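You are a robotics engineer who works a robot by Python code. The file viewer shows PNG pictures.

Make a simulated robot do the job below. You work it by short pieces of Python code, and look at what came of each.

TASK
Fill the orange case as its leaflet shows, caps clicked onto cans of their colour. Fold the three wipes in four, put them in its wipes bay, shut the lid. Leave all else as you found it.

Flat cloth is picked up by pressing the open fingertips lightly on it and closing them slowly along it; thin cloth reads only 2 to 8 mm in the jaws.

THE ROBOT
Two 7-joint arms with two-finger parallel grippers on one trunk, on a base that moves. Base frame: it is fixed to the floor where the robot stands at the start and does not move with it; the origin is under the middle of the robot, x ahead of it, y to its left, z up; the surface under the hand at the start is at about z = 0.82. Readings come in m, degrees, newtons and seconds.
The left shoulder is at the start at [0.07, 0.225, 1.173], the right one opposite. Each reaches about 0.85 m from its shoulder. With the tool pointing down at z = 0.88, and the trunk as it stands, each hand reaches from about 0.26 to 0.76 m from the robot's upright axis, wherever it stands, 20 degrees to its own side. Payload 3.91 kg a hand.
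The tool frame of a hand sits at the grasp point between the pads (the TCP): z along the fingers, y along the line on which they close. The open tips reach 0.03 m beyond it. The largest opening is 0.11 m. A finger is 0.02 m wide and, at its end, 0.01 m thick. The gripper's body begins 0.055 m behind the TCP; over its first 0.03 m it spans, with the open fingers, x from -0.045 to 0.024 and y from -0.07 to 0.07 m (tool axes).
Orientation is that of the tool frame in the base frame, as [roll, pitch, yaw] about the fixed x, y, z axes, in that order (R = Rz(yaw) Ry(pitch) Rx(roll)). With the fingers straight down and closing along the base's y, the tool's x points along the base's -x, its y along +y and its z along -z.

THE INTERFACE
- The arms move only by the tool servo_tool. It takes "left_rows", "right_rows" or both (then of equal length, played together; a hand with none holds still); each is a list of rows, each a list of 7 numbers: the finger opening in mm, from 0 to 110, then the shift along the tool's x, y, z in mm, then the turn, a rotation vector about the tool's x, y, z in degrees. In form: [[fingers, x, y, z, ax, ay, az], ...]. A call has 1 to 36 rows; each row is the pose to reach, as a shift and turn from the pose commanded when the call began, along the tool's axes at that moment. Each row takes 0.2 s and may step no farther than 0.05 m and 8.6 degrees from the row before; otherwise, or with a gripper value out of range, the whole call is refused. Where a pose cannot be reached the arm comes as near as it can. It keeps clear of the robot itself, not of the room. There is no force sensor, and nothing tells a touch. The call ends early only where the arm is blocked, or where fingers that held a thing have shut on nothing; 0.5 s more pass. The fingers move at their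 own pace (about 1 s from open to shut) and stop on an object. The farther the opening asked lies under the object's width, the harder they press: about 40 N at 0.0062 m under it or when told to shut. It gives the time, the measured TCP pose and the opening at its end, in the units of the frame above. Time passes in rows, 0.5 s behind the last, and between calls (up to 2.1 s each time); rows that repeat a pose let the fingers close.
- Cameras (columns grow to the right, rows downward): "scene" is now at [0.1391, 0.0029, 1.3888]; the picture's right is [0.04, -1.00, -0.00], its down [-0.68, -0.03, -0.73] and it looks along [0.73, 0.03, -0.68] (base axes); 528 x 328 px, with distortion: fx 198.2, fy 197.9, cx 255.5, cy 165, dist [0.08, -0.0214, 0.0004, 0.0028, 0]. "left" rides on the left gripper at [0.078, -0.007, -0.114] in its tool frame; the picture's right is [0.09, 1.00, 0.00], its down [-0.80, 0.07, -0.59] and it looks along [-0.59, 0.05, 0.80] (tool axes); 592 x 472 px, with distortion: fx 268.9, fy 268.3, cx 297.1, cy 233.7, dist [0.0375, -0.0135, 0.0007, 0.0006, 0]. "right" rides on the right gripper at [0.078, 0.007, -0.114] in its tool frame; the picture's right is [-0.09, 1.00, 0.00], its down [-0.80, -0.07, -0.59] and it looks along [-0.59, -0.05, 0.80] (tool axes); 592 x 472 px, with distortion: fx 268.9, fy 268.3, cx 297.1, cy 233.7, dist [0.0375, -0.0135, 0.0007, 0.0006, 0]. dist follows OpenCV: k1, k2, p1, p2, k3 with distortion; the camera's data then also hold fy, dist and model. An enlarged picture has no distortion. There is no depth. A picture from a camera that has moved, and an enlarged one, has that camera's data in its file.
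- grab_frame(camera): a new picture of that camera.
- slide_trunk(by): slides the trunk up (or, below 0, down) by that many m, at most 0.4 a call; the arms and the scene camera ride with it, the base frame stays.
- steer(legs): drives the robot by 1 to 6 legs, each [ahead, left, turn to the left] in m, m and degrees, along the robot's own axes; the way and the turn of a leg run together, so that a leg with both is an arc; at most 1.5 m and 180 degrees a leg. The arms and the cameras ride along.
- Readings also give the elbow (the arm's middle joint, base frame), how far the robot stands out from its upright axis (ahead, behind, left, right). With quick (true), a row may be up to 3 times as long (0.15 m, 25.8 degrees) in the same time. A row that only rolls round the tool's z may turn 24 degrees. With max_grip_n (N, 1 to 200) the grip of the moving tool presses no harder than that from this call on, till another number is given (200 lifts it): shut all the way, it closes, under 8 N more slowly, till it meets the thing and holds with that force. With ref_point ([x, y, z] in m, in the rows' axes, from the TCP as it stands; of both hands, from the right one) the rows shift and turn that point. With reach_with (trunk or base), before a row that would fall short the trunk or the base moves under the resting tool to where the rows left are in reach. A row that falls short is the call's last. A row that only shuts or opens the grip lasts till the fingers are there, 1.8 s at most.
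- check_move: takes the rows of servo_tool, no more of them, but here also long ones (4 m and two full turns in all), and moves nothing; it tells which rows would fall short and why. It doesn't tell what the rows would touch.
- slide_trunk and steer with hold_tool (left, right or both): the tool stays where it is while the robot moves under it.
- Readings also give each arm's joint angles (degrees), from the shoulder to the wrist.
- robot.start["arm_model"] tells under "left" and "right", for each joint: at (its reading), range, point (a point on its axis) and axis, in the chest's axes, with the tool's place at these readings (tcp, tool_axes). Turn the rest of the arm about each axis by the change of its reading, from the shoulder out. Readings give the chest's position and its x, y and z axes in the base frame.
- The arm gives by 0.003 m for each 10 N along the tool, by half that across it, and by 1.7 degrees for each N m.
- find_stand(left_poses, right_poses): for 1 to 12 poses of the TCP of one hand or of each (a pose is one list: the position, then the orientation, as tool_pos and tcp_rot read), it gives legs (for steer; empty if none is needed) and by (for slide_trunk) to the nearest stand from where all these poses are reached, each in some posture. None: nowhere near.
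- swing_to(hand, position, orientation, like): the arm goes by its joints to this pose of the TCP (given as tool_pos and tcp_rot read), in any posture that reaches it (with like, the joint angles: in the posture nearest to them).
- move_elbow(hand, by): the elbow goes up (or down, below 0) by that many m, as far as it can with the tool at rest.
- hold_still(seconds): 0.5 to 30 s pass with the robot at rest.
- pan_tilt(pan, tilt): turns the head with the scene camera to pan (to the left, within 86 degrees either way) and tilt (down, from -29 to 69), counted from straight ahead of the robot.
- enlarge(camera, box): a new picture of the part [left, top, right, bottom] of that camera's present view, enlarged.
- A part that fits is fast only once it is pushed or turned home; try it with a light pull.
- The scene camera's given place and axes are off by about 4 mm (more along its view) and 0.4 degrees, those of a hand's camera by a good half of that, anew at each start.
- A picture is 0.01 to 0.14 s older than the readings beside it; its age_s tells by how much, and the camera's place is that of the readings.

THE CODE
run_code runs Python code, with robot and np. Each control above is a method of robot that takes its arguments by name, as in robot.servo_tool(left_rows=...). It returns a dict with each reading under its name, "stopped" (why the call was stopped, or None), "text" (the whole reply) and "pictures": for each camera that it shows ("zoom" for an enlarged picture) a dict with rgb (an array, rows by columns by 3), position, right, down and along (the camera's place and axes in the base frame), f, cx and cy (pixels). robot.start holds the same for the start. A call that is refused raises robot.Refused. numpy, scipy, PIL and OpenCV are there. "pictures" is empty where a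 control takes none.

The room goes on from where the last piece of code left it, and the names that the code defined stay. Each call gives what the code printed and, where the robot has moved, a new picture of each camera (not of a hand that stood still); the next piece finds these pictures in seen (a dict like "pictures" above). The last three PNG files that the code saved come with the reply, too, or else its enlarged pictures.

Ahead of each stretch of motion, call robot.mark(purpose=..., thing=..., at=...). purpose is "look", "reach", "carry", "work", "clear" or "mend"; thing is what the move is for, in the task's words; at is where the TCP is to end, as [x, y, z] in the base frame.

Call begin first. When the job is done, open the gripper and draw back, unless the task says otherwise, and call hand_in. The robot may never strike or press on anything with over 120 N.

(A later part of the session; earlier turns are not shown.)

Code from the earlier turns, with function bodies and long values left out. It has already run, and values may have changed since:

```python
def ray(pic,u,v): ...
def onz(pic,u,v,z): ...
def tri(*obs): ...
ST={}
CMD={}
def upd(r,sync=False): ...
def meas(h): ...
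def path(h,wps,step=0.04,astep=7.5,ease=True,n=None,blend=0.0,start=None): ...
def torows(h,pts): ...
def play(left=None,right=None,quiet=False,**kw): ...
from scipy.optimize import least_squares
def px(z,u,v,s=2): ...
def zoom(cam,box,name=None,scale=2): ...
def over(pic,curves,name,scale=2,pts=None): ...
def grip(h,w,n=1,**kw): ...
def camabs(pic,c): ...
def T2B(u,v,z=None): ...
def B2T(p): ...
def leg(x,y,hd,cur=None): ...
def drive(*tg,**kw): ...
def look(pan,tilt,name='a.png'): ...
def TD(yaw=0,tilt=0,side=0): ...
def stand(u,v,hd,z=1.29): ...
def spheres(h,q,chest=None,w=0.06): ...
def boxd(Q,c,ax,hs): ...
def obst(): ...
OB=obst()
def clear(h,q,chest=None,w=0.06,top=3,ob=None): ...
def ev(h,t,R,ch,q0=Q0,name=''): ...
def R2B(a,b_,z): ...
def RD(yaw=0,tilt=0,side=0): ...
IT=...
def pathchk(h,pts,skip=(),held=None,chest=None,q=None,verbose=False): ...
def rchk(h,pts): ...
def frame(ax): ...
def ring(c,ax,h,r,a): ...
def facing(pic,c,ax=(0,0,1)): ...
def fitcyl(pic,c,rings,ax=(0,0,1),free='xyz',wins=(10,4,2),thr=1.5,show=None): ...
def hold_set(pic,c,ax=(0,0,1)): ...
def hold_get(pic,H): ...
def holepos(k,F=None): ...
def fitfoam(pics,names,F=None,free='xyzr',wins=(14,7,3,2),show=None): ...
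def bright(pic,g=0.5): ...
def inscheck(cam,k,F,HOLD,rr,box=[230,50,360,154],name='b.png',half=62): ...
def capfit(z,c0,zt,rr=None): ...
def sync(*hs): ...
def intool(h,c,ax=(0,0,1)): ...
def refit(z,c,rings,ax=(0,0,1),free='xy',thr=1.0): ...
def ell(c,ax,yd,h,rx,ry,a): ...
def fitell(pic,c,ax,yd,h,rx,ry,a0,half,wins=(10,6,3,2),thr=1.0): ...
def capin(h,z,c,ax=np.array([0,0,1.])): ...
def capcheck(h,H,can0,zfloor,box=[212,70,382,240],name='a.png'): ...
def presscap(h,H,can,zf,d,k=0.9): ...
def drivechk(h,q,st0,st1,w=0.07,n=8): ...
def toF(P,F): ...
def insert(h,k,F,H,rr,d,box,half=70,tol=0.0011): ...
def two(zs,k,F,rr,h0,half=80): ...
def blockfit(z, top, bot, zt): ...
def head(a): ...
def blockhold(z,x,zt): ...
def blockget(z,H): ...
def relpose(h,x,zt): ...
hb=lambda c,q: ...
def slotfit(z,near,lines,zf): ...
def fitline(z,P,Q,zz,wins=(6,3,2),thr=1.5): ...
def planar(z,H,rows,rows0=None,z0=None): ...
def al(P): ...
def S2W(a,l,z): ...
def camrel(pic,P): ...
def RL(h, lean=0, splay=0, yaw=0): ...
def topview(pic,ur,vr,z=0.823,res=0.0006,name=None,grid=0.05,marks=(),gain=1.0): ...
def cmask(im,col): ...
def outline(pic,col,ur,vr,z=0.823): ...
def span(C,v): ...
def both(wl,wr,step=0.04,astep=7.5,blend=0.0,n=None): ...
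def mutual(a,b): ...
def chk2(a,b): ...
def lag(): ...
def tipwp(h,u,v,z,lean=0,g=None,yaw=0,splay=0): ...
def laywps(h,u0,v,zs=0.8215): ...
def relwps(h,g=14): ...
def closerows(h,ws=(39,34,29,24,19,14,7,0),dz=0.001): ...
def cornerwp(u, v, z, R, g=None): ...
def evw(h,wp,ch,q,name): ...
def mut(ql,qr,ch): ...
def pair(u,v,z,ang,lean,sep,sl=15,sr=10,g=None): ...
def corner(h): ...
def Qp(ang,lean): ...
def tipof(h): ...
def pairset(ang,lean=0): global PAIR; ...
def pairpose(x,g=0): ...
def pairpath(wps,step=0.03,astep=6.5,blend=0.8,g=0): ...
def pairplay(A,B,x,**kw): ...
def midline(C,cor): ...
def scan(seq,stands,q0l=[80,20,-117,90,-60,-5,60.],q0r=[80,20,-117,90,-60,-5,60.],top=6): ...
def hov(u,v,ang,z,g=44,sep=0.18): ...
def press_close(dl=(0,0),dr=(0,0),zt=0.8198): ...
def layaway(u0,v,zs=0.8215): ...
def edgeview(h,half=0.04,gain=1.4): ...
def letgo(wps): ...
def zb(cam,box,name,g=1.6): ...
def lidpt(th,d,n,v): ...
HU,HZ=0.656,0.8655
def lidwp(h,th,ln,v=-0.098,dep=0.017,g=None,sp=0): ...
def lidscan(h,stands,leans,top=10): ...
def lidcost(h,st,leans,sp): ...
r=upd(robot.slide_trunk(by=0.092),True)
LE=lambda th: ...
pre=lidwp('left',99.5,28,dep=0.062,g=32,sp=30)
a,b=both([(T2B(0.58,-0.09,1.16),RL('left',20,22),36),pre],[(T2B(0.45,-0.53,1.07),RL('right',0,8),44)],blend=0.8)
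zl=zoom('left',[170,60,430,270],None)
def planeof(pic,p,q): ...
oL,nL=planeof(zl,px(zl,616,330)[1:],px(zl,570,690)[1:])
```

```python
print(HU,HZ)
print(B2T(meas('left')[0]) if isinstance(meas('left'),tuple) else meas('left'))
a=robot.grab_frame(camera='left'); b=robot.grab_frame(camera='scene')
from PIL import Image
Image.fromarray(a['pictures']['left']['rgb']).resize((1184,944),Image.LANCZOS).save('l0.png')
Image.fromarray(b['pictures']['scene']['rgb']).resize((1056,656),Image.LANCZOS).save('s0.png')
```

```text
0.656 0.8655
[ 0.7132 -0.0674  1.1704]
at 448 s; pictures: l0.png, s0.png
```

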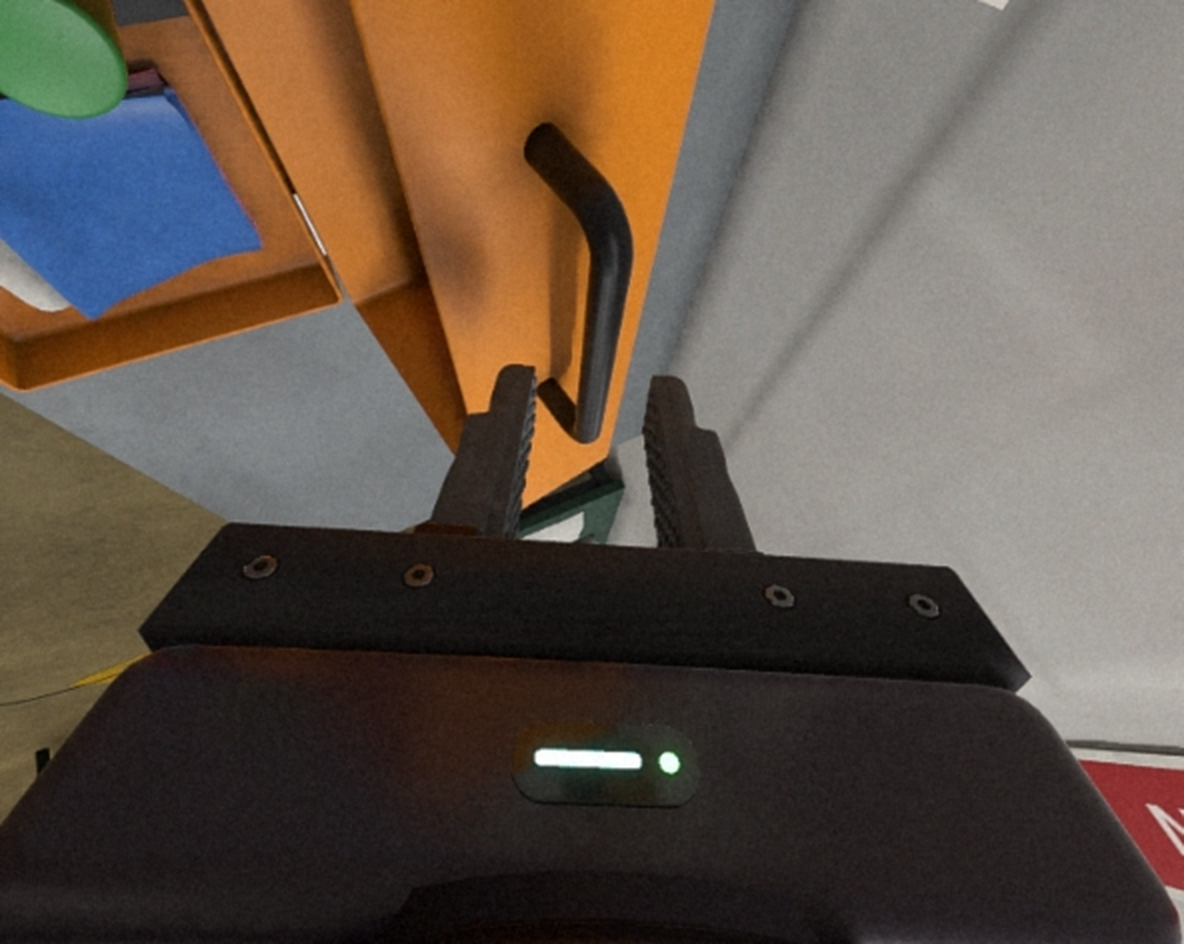

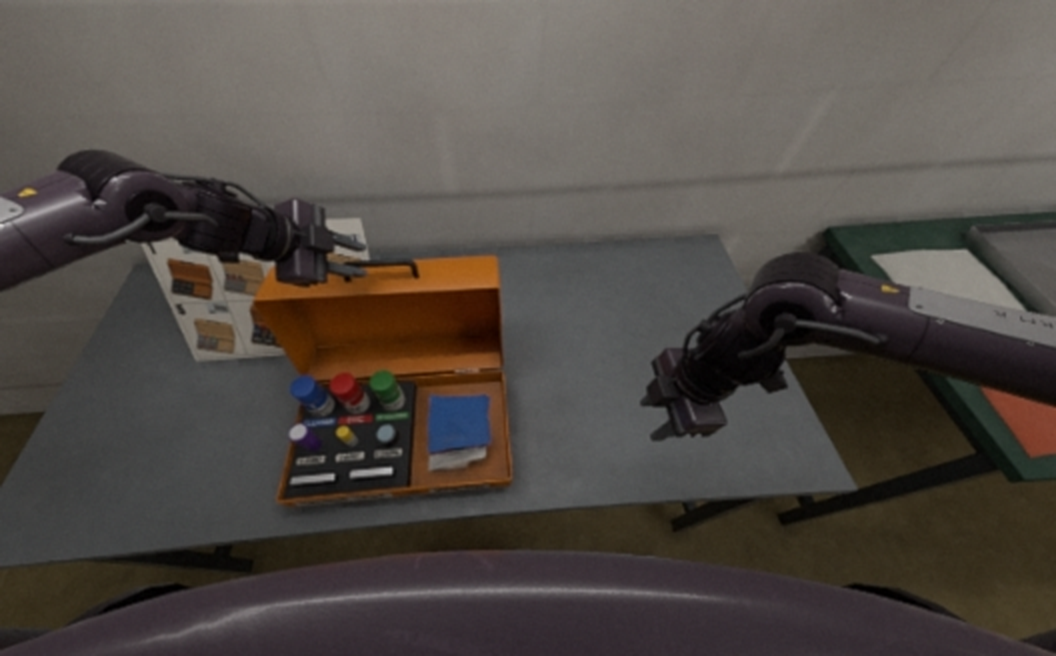

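```python
pl=a['pictures']['left']
print({k:v for k,v in pl.items() if k!='rgb'})
z1=zoom('left',[100,20,400,260],None)
def line(u,z,v0,v1): return [T2B(u,v,z) for v in np.linspace(v0,v1,12)]
over(z1,[line(HU,HZ,-0.307,0.11),line(0.741,1.123,-0.16,-0.045),[T2B(*lidpt(99.5,0.268,0.0413,-0.098))],line(0.42,0.8655,-0.307,0.11)],'ov.png')
print(z1['rgb'].shape)
print(lidpt(99.5,0.268,0.0413,-0.098),lidpt(0,0.268,0.0413,-0.098))
print(OB.keys(), IT.keys())
```

```text
{'position': array([0.6684, 0.1372, 1.2209]), 'right': array([0.8866, 0.1811, 0.4256]), 'down': array([-0.3131, -0.4424,  0.8403]), 'along': array([ 0.3405, -0.8783, -0.3356]), 'f': 268.9, 'cx': 297.1, 'cy': 233.7, 'fy': 268.3, 'dist': array([ 0.0375, -0.0135,  0.0007,  0.0006,  0.    ]), 'model': 'radial', 'age_s': 0.023}
(476, 592, 3)
[ 0.741 -0.098  1.123] [ 0.388  -0.098   0.9068]
dict_keys(['lidtop', 'lidback', 'lidL', 'lidR', 'handle', 'leaf', 'wall', 'leafback']) dict_keys(['bluecan', 'greencan', 'redcan', 'loupe', 'paint', 'lamp', 'blockR', 'blockL'])
at 448 s; pictures: ov.png
```

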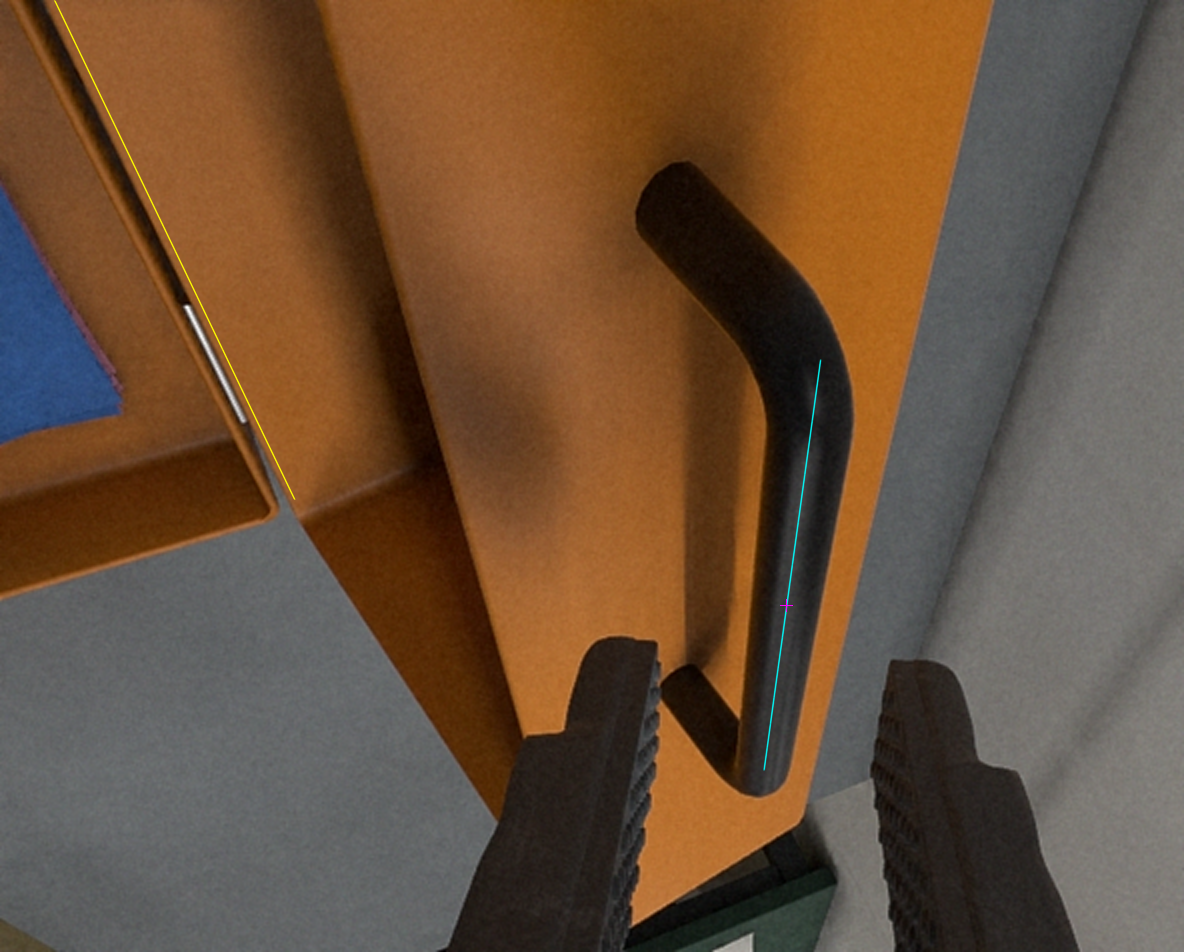

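```python
zs=zoom('scene',[195,160,275,210],None)
over(zs,[line(HU,HZ,-0.307,0.11)],'ovs.png')
zl=zoom('left',[110,60,210,170],None)
over(zl,[line(HU,HZ,-0.307,0.11)],'ovl.png')
print(zs['rgb'].shape,zl['rgb'].shape)
```

```text
(328, 528, 3) (476, 592, 3)
at 448 s; pictures: ovs.png, ovl.png
```

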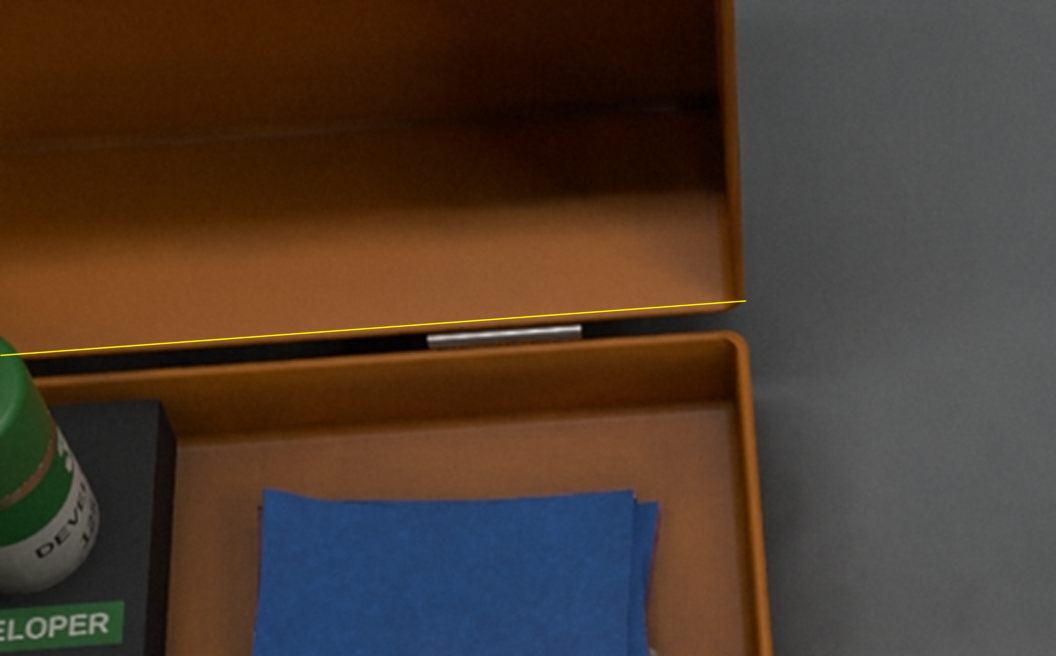

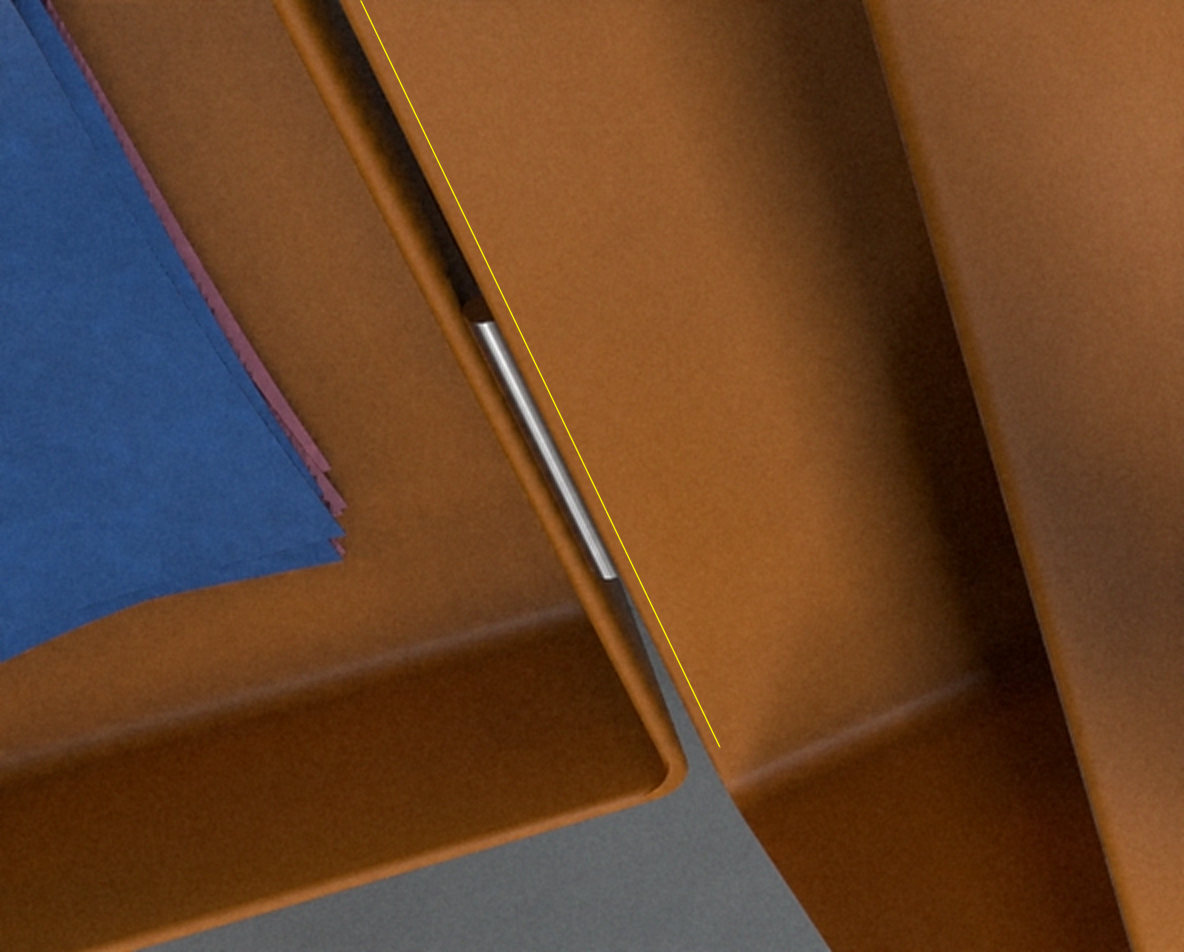

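```python
for (s,l) in (((428,342),(481,321)),((581,331),(609,578))):
    P,e=tri(px(zs,*s),px(zl,*l));print(np.round(B2T(P),4),e)
    for z in (0.860,0.8655,0.87):
        print('  z',z,np.round(B2T(onz(*px(zl,*l),z)),4),np.round(B2T(onz(*px(zs,*s),z)),4))
# rim corner
P,e=tri(px(zs,738,338),px(zl,674,782));print('corner',np.round(B2T(P),4),e)
```

```text
[ 0.6493 -0.204   0.8722] [3.8, 3.8]
  z 0.86 [ 0.6511 -0.2163  0.86  ] [ 0.6522 -0.2007  0.86  ]
  z 0.8655 [ 0.6515 -0.2122  0.8655] [ 0.6492 -0.2014  0.8655]
  z 0.87 [ 0.6519 -0.2088  0.87  ] [ 0.6468 -0.2019  0.87  ]
[ 0.6493 -0.2541  0.8723] [3.9, 3.9]
  z 0.86 [ 0.6512 -0.2685  0.86  ] [ 0.6521 -0.2516  0.86  ]
  z 0.8655 [ 0.6516 -0.2636  0.8655] [ 0.6491 -0.2519  0.8655]
  z 0.87 [ 0.652  -0.2595  0.87  ] [ 0.6467 -0.2521  0.87  ]
corner [ 0.6435 -0.3051  0.8696] [3.4, 3.4]
at 448 s; pictures: none, as the robot has not moved
```

```python
HU,HZ=0.652,0.8655
t=np.radians(99.5);du,dz=0.741-HU,1.123-HZ
LD=-du*np.cos(t)+dz*np.sin(t);LN=du*np.sin(t)+dz*np.cos(t);print(LD,LN)
def lidwp(h,th,ln,v=-0.098,dep=0.014,g=None,sp=30):
    R=RL(h,ln,sp);return (T2B(*lidpt(th,LD,LN,v))-R.apply([0,0,dep]),R,g)
print(lidpt(0,LD,LN,-0.098))
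pin=path('left',[lidwp('left',99.5,28,g=27)],step=0.015)
def arc(th0,th1,n,g=0):
    s=np.linspace(0,1,n+1)[1:];s=0.5-0.5*np.cos(np.pi*s)
    return [lidwp('left',th,LE(th),g=g) for th in th0+(th1-th0)*s]
parc=arc(99.5,0,28)
pathchk('left',pin+[(p,R,12) for p,R,g in parc],skip=('lidtop','lidback','lidL','lidR','handle'))
rchk('left',pin+parc)
pout=[lidwp('left',0,72,dep=d,g=34) for d in (0.03,0.05,0.07)]
print([np.round(B2T(p[0]),3) for p in pout])
rchk('left',pin+parc+pout)
print(max(np.linalg.norm(parc[i+1][0]-parc[i][0]) for i in range(len(parc)-1)))
```

```text
0.26865777931743734 0.04527966002768906
[ 0.3833 -0.098   0.9108]
n 33 short 0.0 q_end [  14.   49. -122.   84.   83.    2.  -27.] [(0.055, 'blockR', 'finger', 31), (0.105, 'blockL', 'cam', 32), (0.11, 'loupe', 'finger', 32), (0.141, 'leaf', 'finger', 4), (0.142, 'paint', 'finger', 27)]
every row is in reach
[array([ 0.359, -0.083,  0.919]), array([ 0.342, -0.073,  0.924]), array([ 0.326, -0.063,  0.93 ])]
every row is in reach
0.026970600713363345
at 448 s; pictures: scene
```

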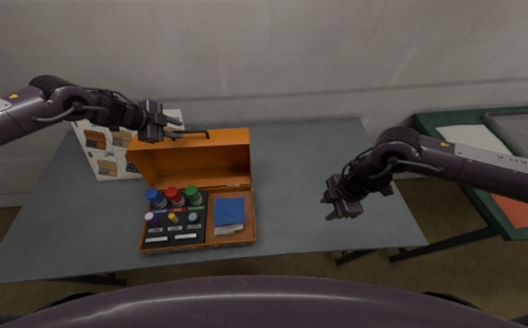

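```python
robot.mark(purpose='reach',thing='handle of the lid',at=[float(x) for x in pin[-1][0]])
play(left=pin)
r=grip('left',0,max_grip_n=9)
lag()
zoom('left',[200,120,400,280],'zg.png')
```

```text
t=449.7 stopped=None
  left: [0.7412, -0.0028, 1.1342] [148.9, 26.0, 81.9] w=0.0269 cmd=[ 0.7409 -0.0033  1.1337] q=[84.8, 60.5, -100.7, 90.6, -36.4, 8.0, 29.0]
t=452.0 stopped=None
  left: [0.74, -0.0029, 1.1337] [148.8, 25.9, 81.6] w=0.012 cmd=[ 0.7409 -0.0033  1.1337] q=[84.6, 60.6, -100.7, 90.8, -36.2, 7.9, 28.7]
left T [ 0.7345 -0.0905  1.1337] lag [-0.9  0.4 -0. ] w 0.012
right T [ 0.4499 -0.5299  1.0703] lag [-0.1  0.1  0.3] w 0.0437
at 452 s; pictures: scene, left, zg.png
```

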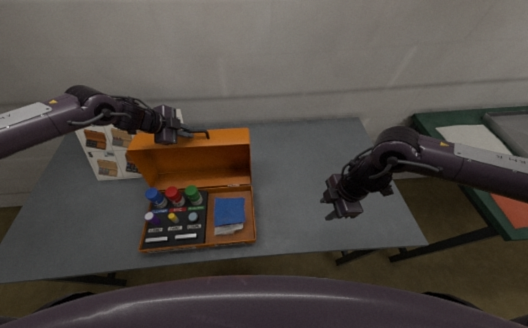

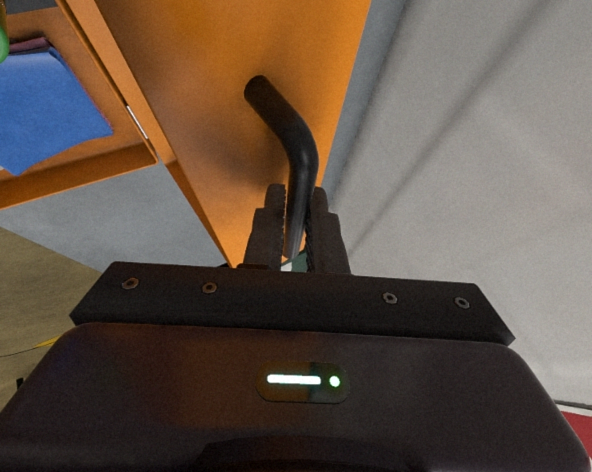

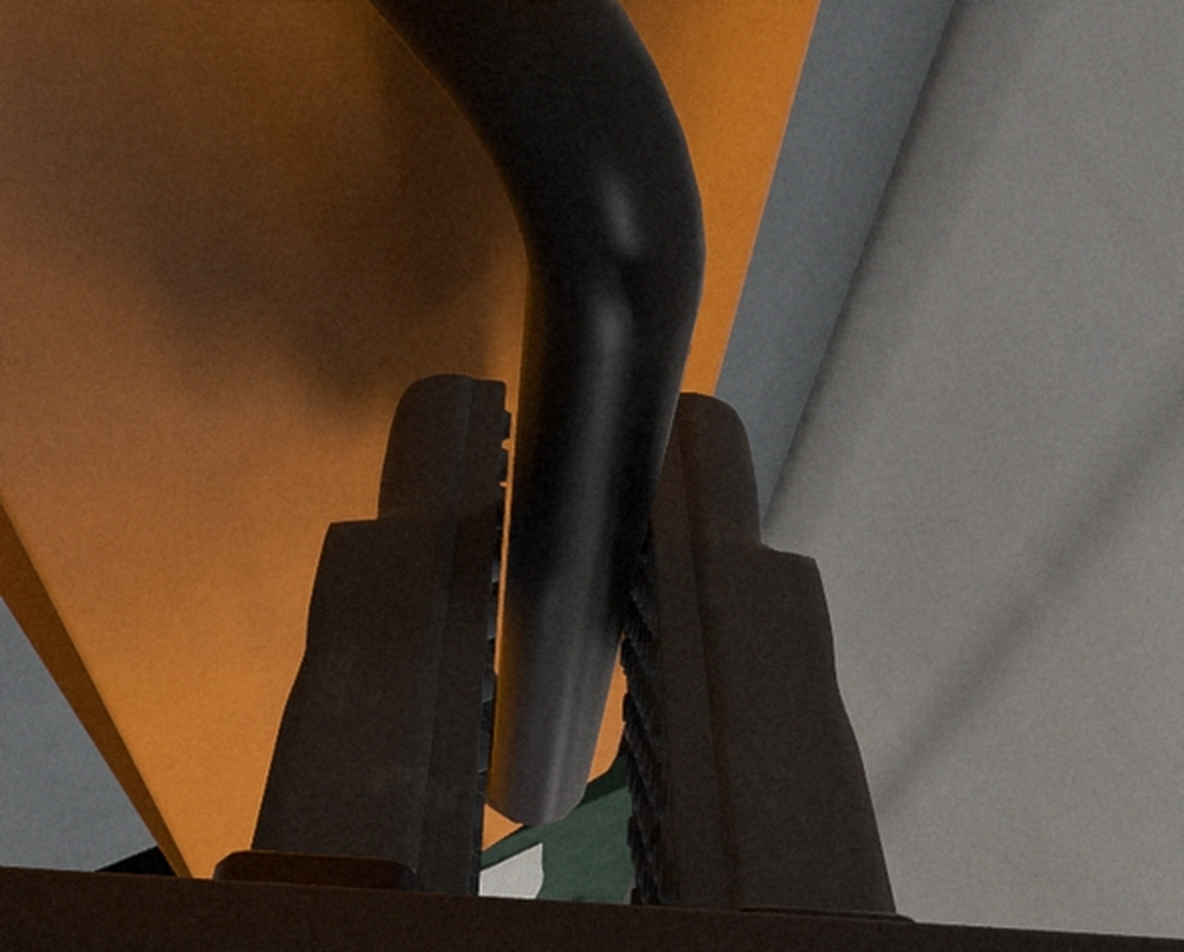

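```python
pend=lidwp('left',0,72,g=0)
robot.mark(purpose='work',thing='lid of the orange case',at=[float(x) for x in pend[0]])
parc=arc(99.5,4,26)
r=play(left=parc)
lag()
zoom('left',[100,20,500,340],'zg.png')
zoom('scene',[110,150,290,262],'zs.png')
```

```text
t=457.7 stopped=None
  left: [0.3841, -0.0435, 0.9367] [107.5, 9.6, 68.8] w=0.012 cmd=[ 0.3839 -0.0459  0.9335] q=[3.0, 57.4, -103.8, 94.8, 71.6, 8.5, -33.4]
left T [ 0.3762 -0.0887  0.9367] lag [0.2 2.4 3.2] w 0.012
right T [ 0.4506 -0.5298  1.0698] lag [ 0.6  0.3 -0.2] w 0.0437
at 458 s; pictures: scene, left, zg.png, zs.png
```

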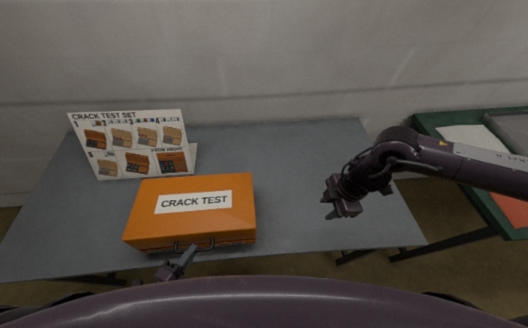

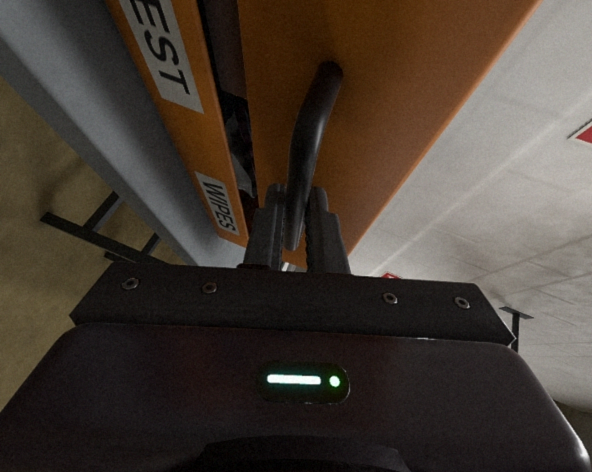

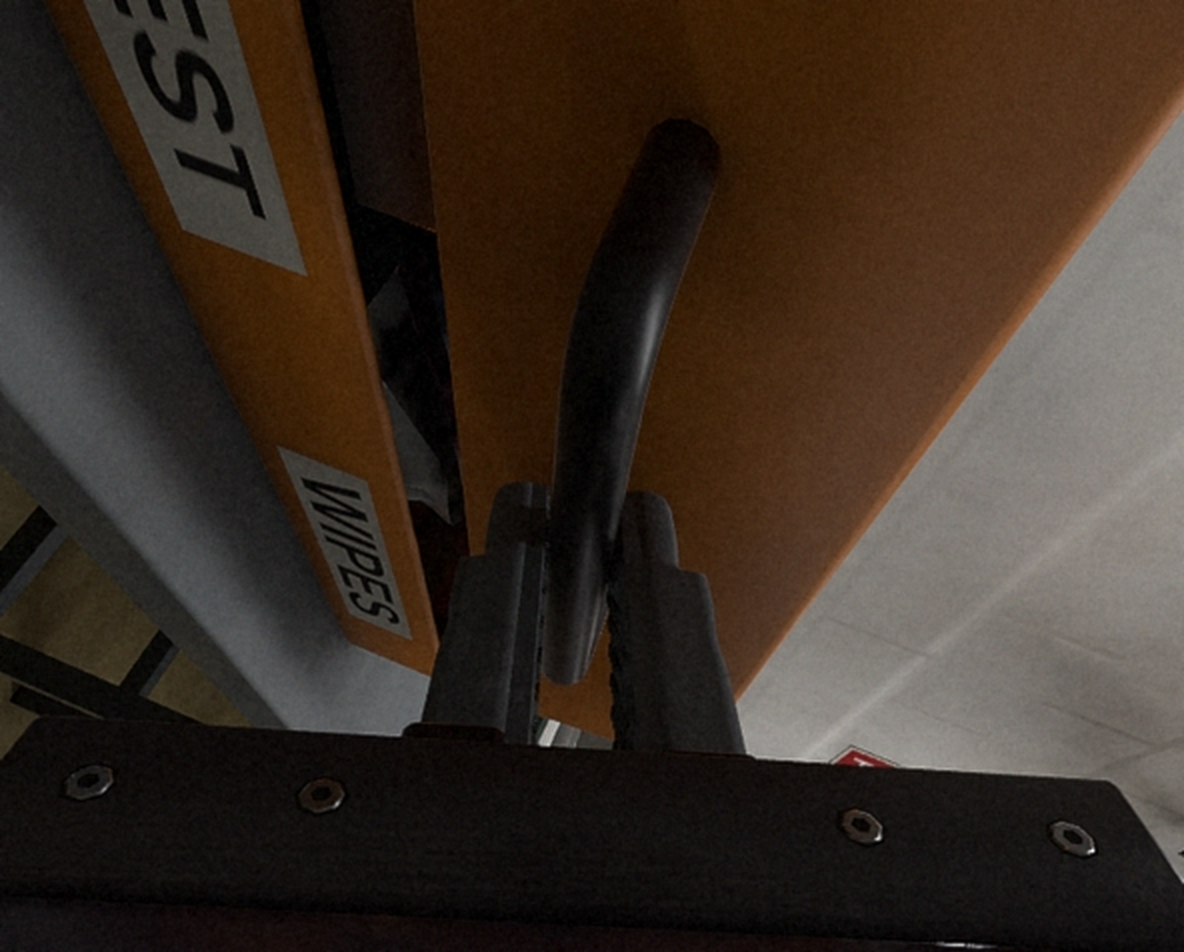

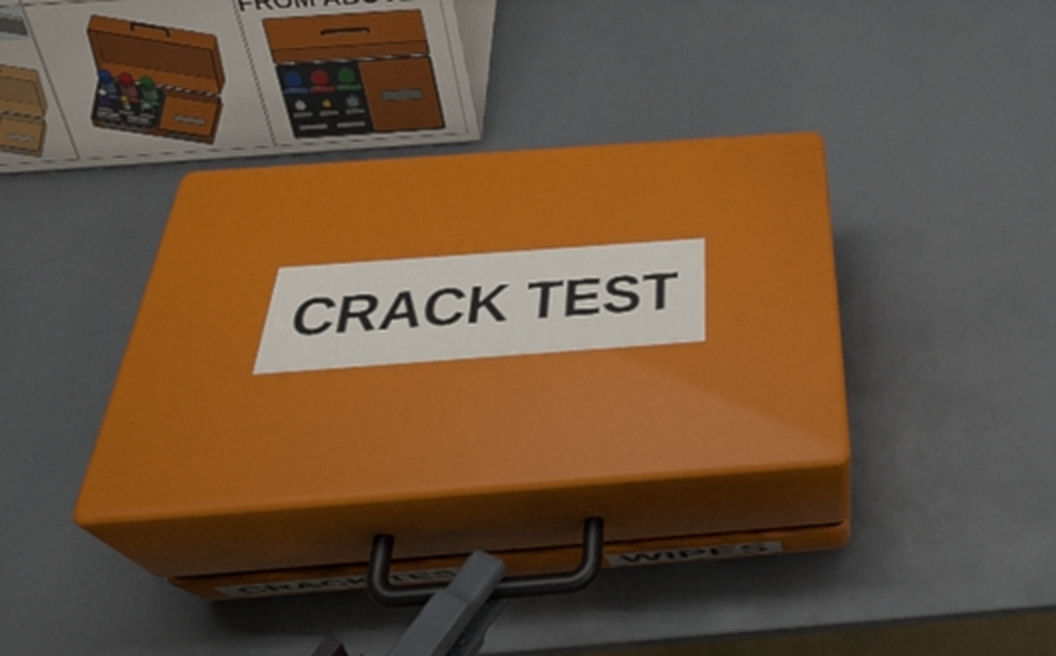

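```python
zg=zoom('left',[100,20,500,340],None)
def onu(o,u):
    p,r=ray(*o);P0=B2T(p);P1=B2T(p+r);d=P1-P0;return P0+d*(u-P0[0])/d[0]
for nm,pts in (('rim',[(300,0),(350,230),(385,380),(436,630)]),('lid',[(413,0),(436,230),(452,380),(468,540)]),('lidtop',[(1183,88),(740,692)]),('bottom',[(45,0),(345,635)])):
    for u in (0.417,0.421):
        print(nm,u,[np.round(onu(px(zg,*p),u),4)[1:].tolist() for p in pts])
print(meas('left')[1].inv().apply(meas('left')[0]-CMD['left'][0])*1000, np.degrees((CMD['left'][1].inv()*meas('left')[1]).as_rotvec()))
```

```text
rim 0.417 [[-0.0313, 0.8742], [-0.067, 0.8741], [-0.1044, 0.8747], [-0.237, 0.8735]]
rim 0.421 [[-0.0339, 0.8711], [-0.0711, 0.871], [-0.11, 0.8716], [-0.2479, 0.8704]]
lid 0.417 [[-0.0265, 0.8915], [-0.0604, 0.8913], [-0.0961, 0.8913], [-0.1603, 0.891]]
lid 0.421 [[-0.029, 0.8891], [-0.0643, 0.8889], [-0.1013, 0.8889], [-0.1681, 0.8886]]
lidtop 0.417 [[-0.0108, 0.978], [-0.1862, 0.9781]]
lidtop 0.421 [[-0.0127, 0.9791], [-0.1951, 0.9792]]
bottom 0.417 [[-0.0442, 0.8267], [-0.2856, 0.8258]]
bottom 0.421 [[-0.0474, 0.8217], [-0.2985, 0.8208]]
[ 1.7264  3.17   -1.6796] [ 0.1319  0.5264 -0.0265]
at 458 s; pictures: 696_zoom.png
```

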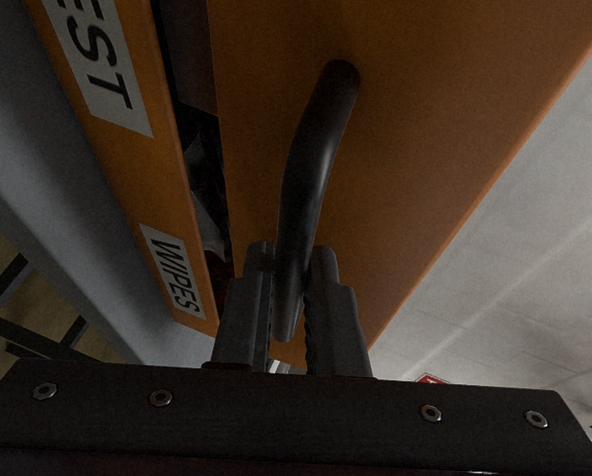

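```python
r=play(left=arc(4,-0.6,5))
lag()
zg=zoom('left',[100,20,500,340],'zg.png')
```

```text
t=459.2 stopped=None
  left: [0.3797, -0.0441, 0.9152] [105.9, 8.8, 68.5] w=0.012 cmd=[ 0.3795 -0.0464  0.9117] q=[-1.9, 53.0, -98.2, 87.3, 71.7, 11.9, -32.1]
left T [ 0.3718 -0.0887  0.9152] lag [0.2 2.3 3.5] w 0.012
right T [ 0.4506 -0.5298  1.0697] lag [ 0.6  0.3 -0.3] w 0.0437
at 459 s; pictures: scene, left, zg.png
```

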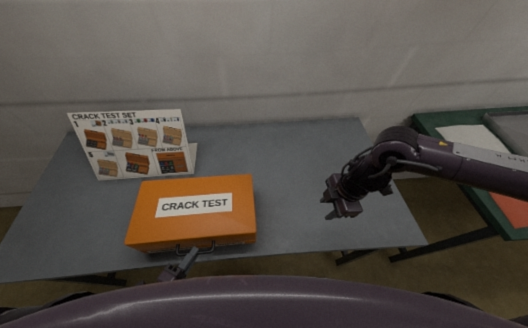

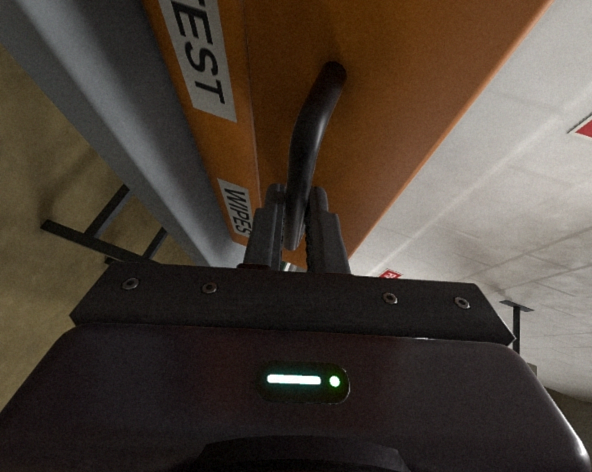

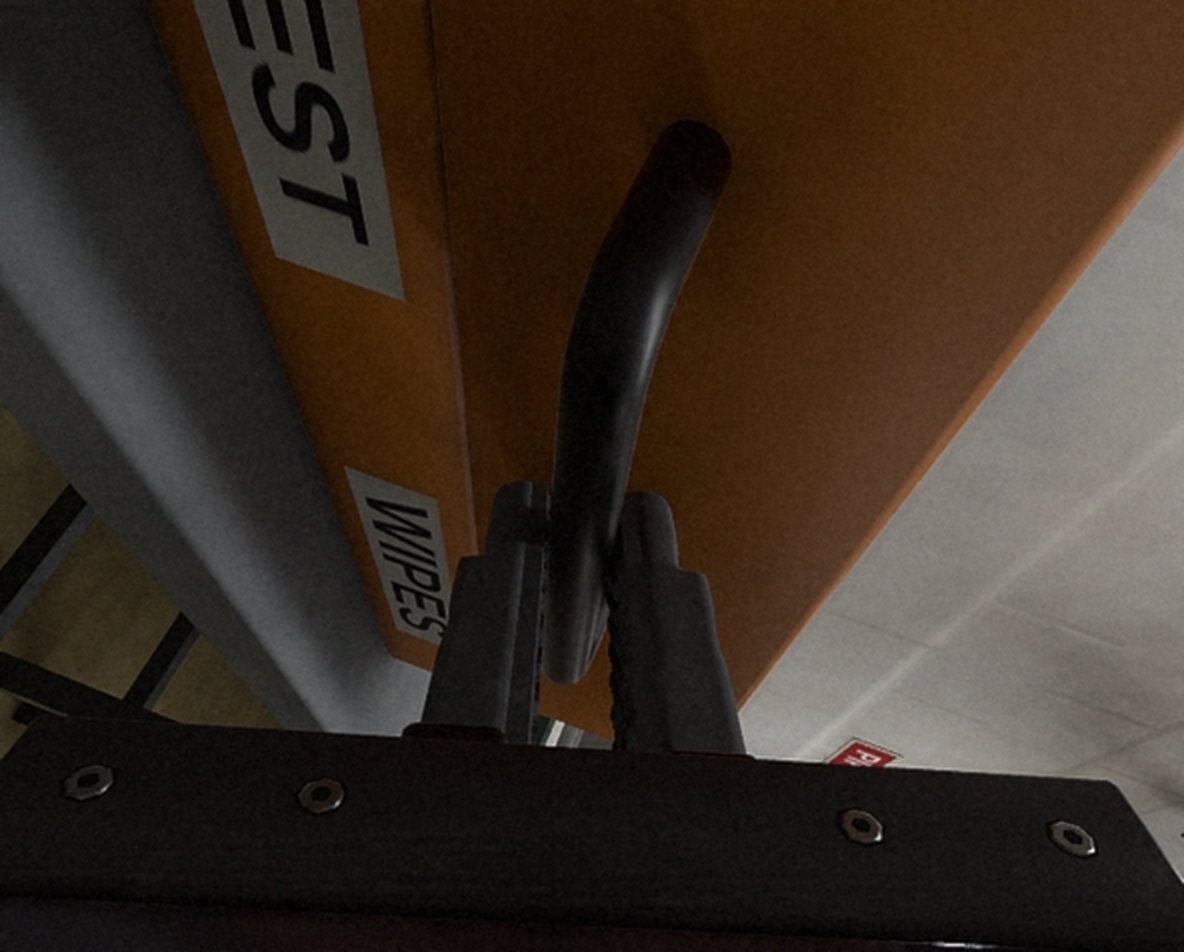

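```python
zg=zoom('left',[205,20,305,100],'zg.png')
print(zg['f'])
```

```text
1608.1
at 459 s; pictures: zg.png
```

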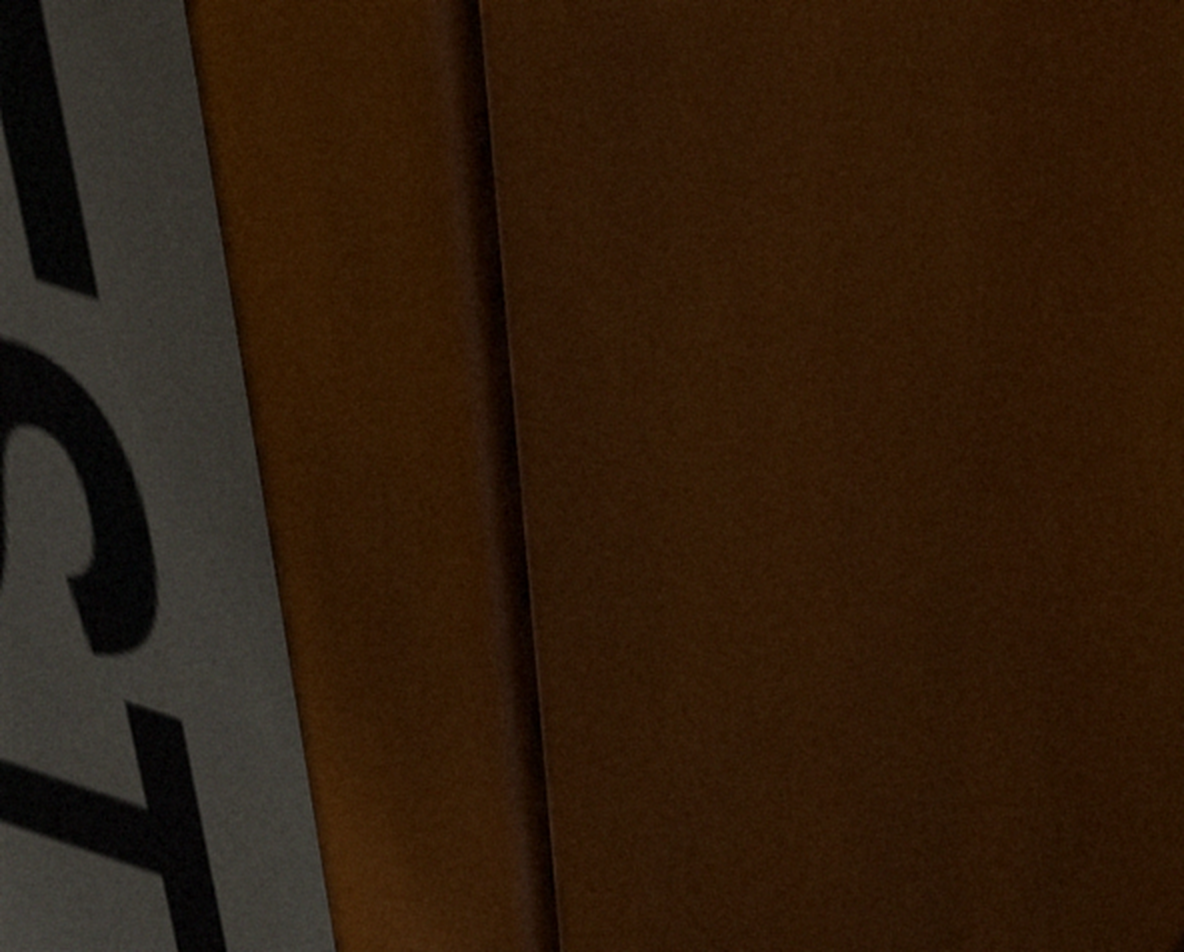

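```python
r=play(left=arc(-0.6,-1.1,2))
lag()
zg=zoom('left',[205,20,305,100],'zg.png')
```

```text
t=459.8 stopped=None
  left: [0.3797, -0.0441, 0.9149] [105.7, 8.7, 68.6] w=0.012 cmd=[ 0.3792 -0.0464  0.9094] q=[-2.0, 52.7, -98.1, 86.9, 71.9, 12.0, -32.0]
left T [ 0.3718 -0.0887  0.9149] lag [0.5 2.3 5.5] w 0.012
right T [ 0.4503 -0.53    1.0698] lag [ 0.3 -0.  -0.2] w 0.0437
at 460 s; pictures: scene, zg.png
```

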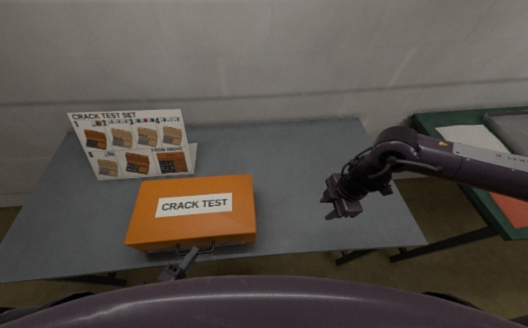

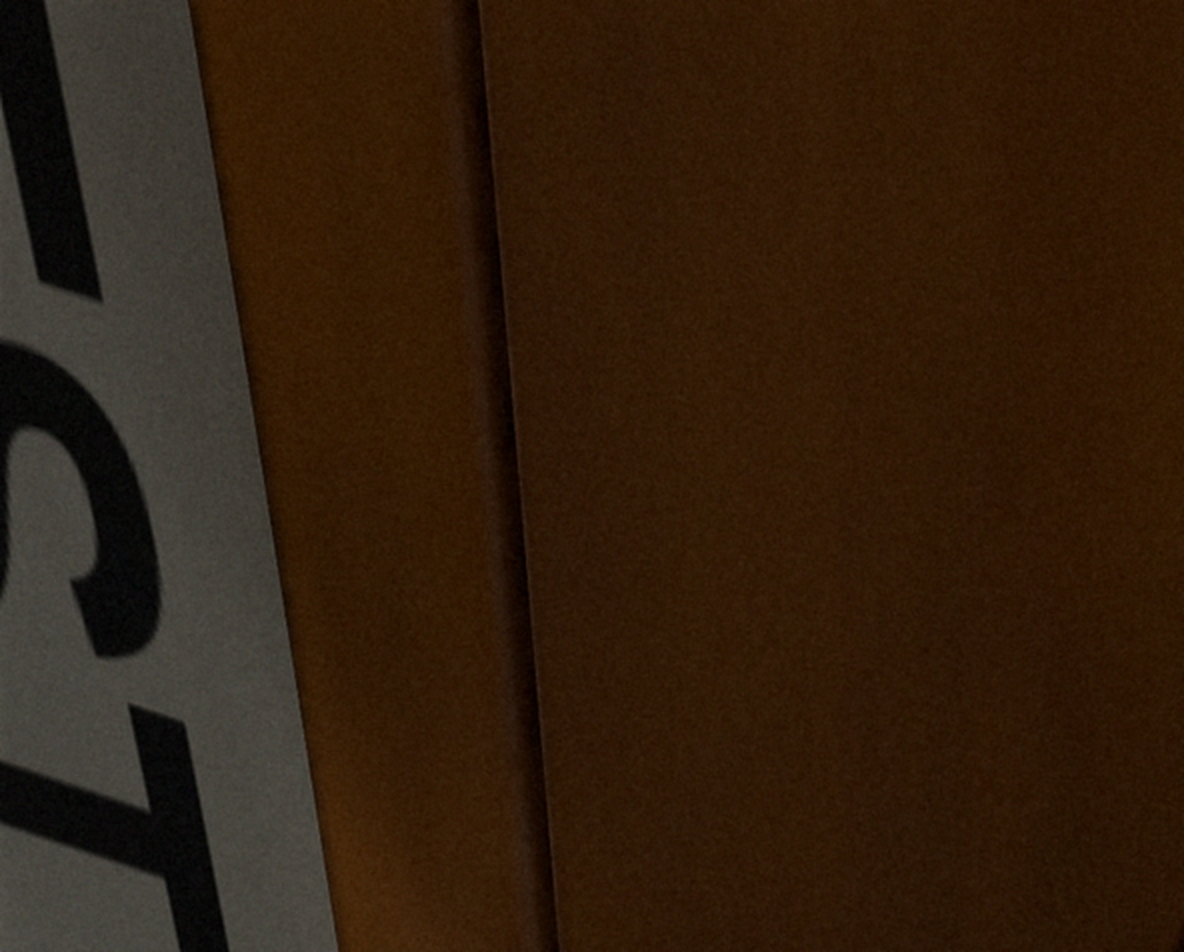

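```python
p0,R0,_=lidwp('left',0,72)
p1=lidwp('left',0,72,dep=0.068)[0]
pf=T2B(0.305,-0.01,0.985)
pts=[(p0,R0,32)]*1
pout=path('left',[(p1,R0,32),(pf,R0,50)],step=0.025,blend=0.7,start=(p0,R0))
pout=[(p,R,max(g,32)) for p,R,g in pout]
print([np.round(B2T(p[0]),3).tolist()+[round(p[2])] for p in pout])
chk=robot.check_move(left_rows=torows('left',pts+pout))['text'];print(chk)
if 'every row is in reach' in chk:
    robot.mark(purpose='clear',thing='handle of the lid',at=[float(x) for x in pf])
    r=play(left=[(p0,R0,32)]*3)
    if ST['left_width']>0.022:
        r=play(left=pout)
    lag()
    zoom('scene',[110,150,290,262],'zs.png')
```

```text
[[0.363, -0.085, 0.918, 32], [0.344, -0.074, 0.924, 32], [0.329, -0.062, 0.932, 32], [0.321, -0.048, 0.946, 37], [0.314, -0.033, 0.962, 42], [0.308, -0.018, 0.977, 47], [0.305, -0.01, 0.985, 50]]
every row is in reach
t=461.4 stopped=None
  left: [0.3798, -0.0469, 0.9154] [106.2, 8.9, 68.1] w=0.032 cmd=[ 0.38   -0.0463  0.9145] q=[-1.7, 53.2, -98.2, 87.7, 71.0, 12.0, -32.3]
t=463.2 stopped=None
  left: [0.3043, 0.0257, 0.9862] [105.9, 8.6, 68.0] w=0.0504 cmd=[0.304  0.0262 0.985 ] q=[-28.4, 68.8, -78.8, 99.8, 74.5, 25.3, -32.9]
left T [ 0.3052 -0.0105  0.9862] lag [ 0.3 -0.5  1.2] w 0.0504
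right T [ 0.4503 -0.5303  1.0697] lag [ 0.3 -0.3 -0.3] w 0.0437
at 463 s; pictures: scene, left, zs.png
```

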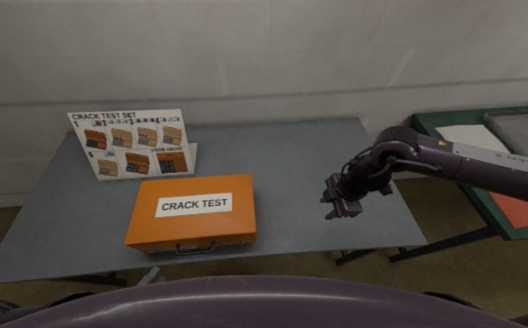

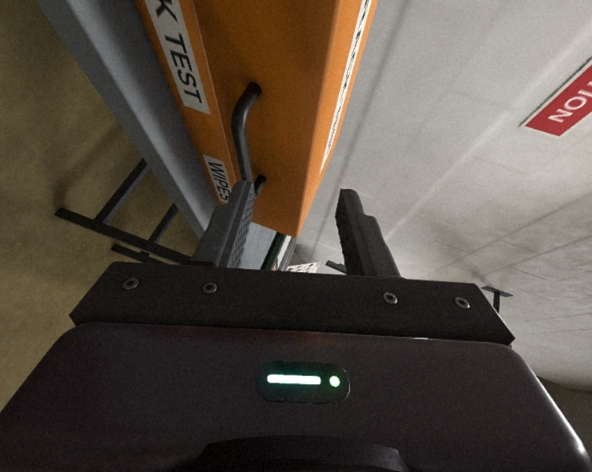

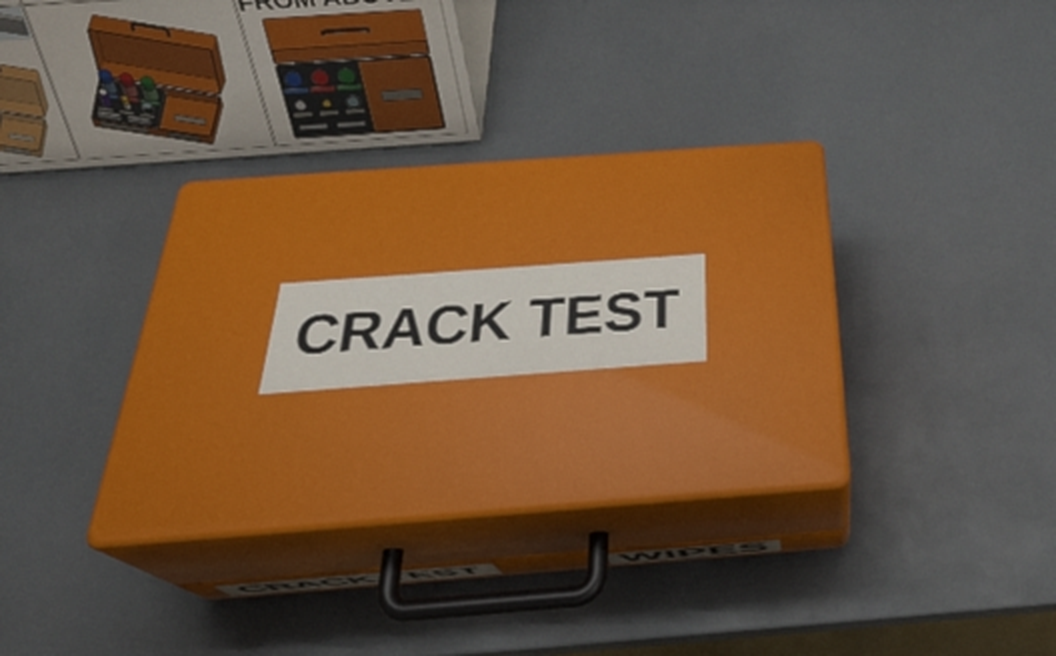

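```python
zoom('left',[130,0,400,240],'f1.png')
zoom('scene',[0,80,440,300],'f2.png')
```

```text
at 463 s; pictures: f1.png, f2.png
```

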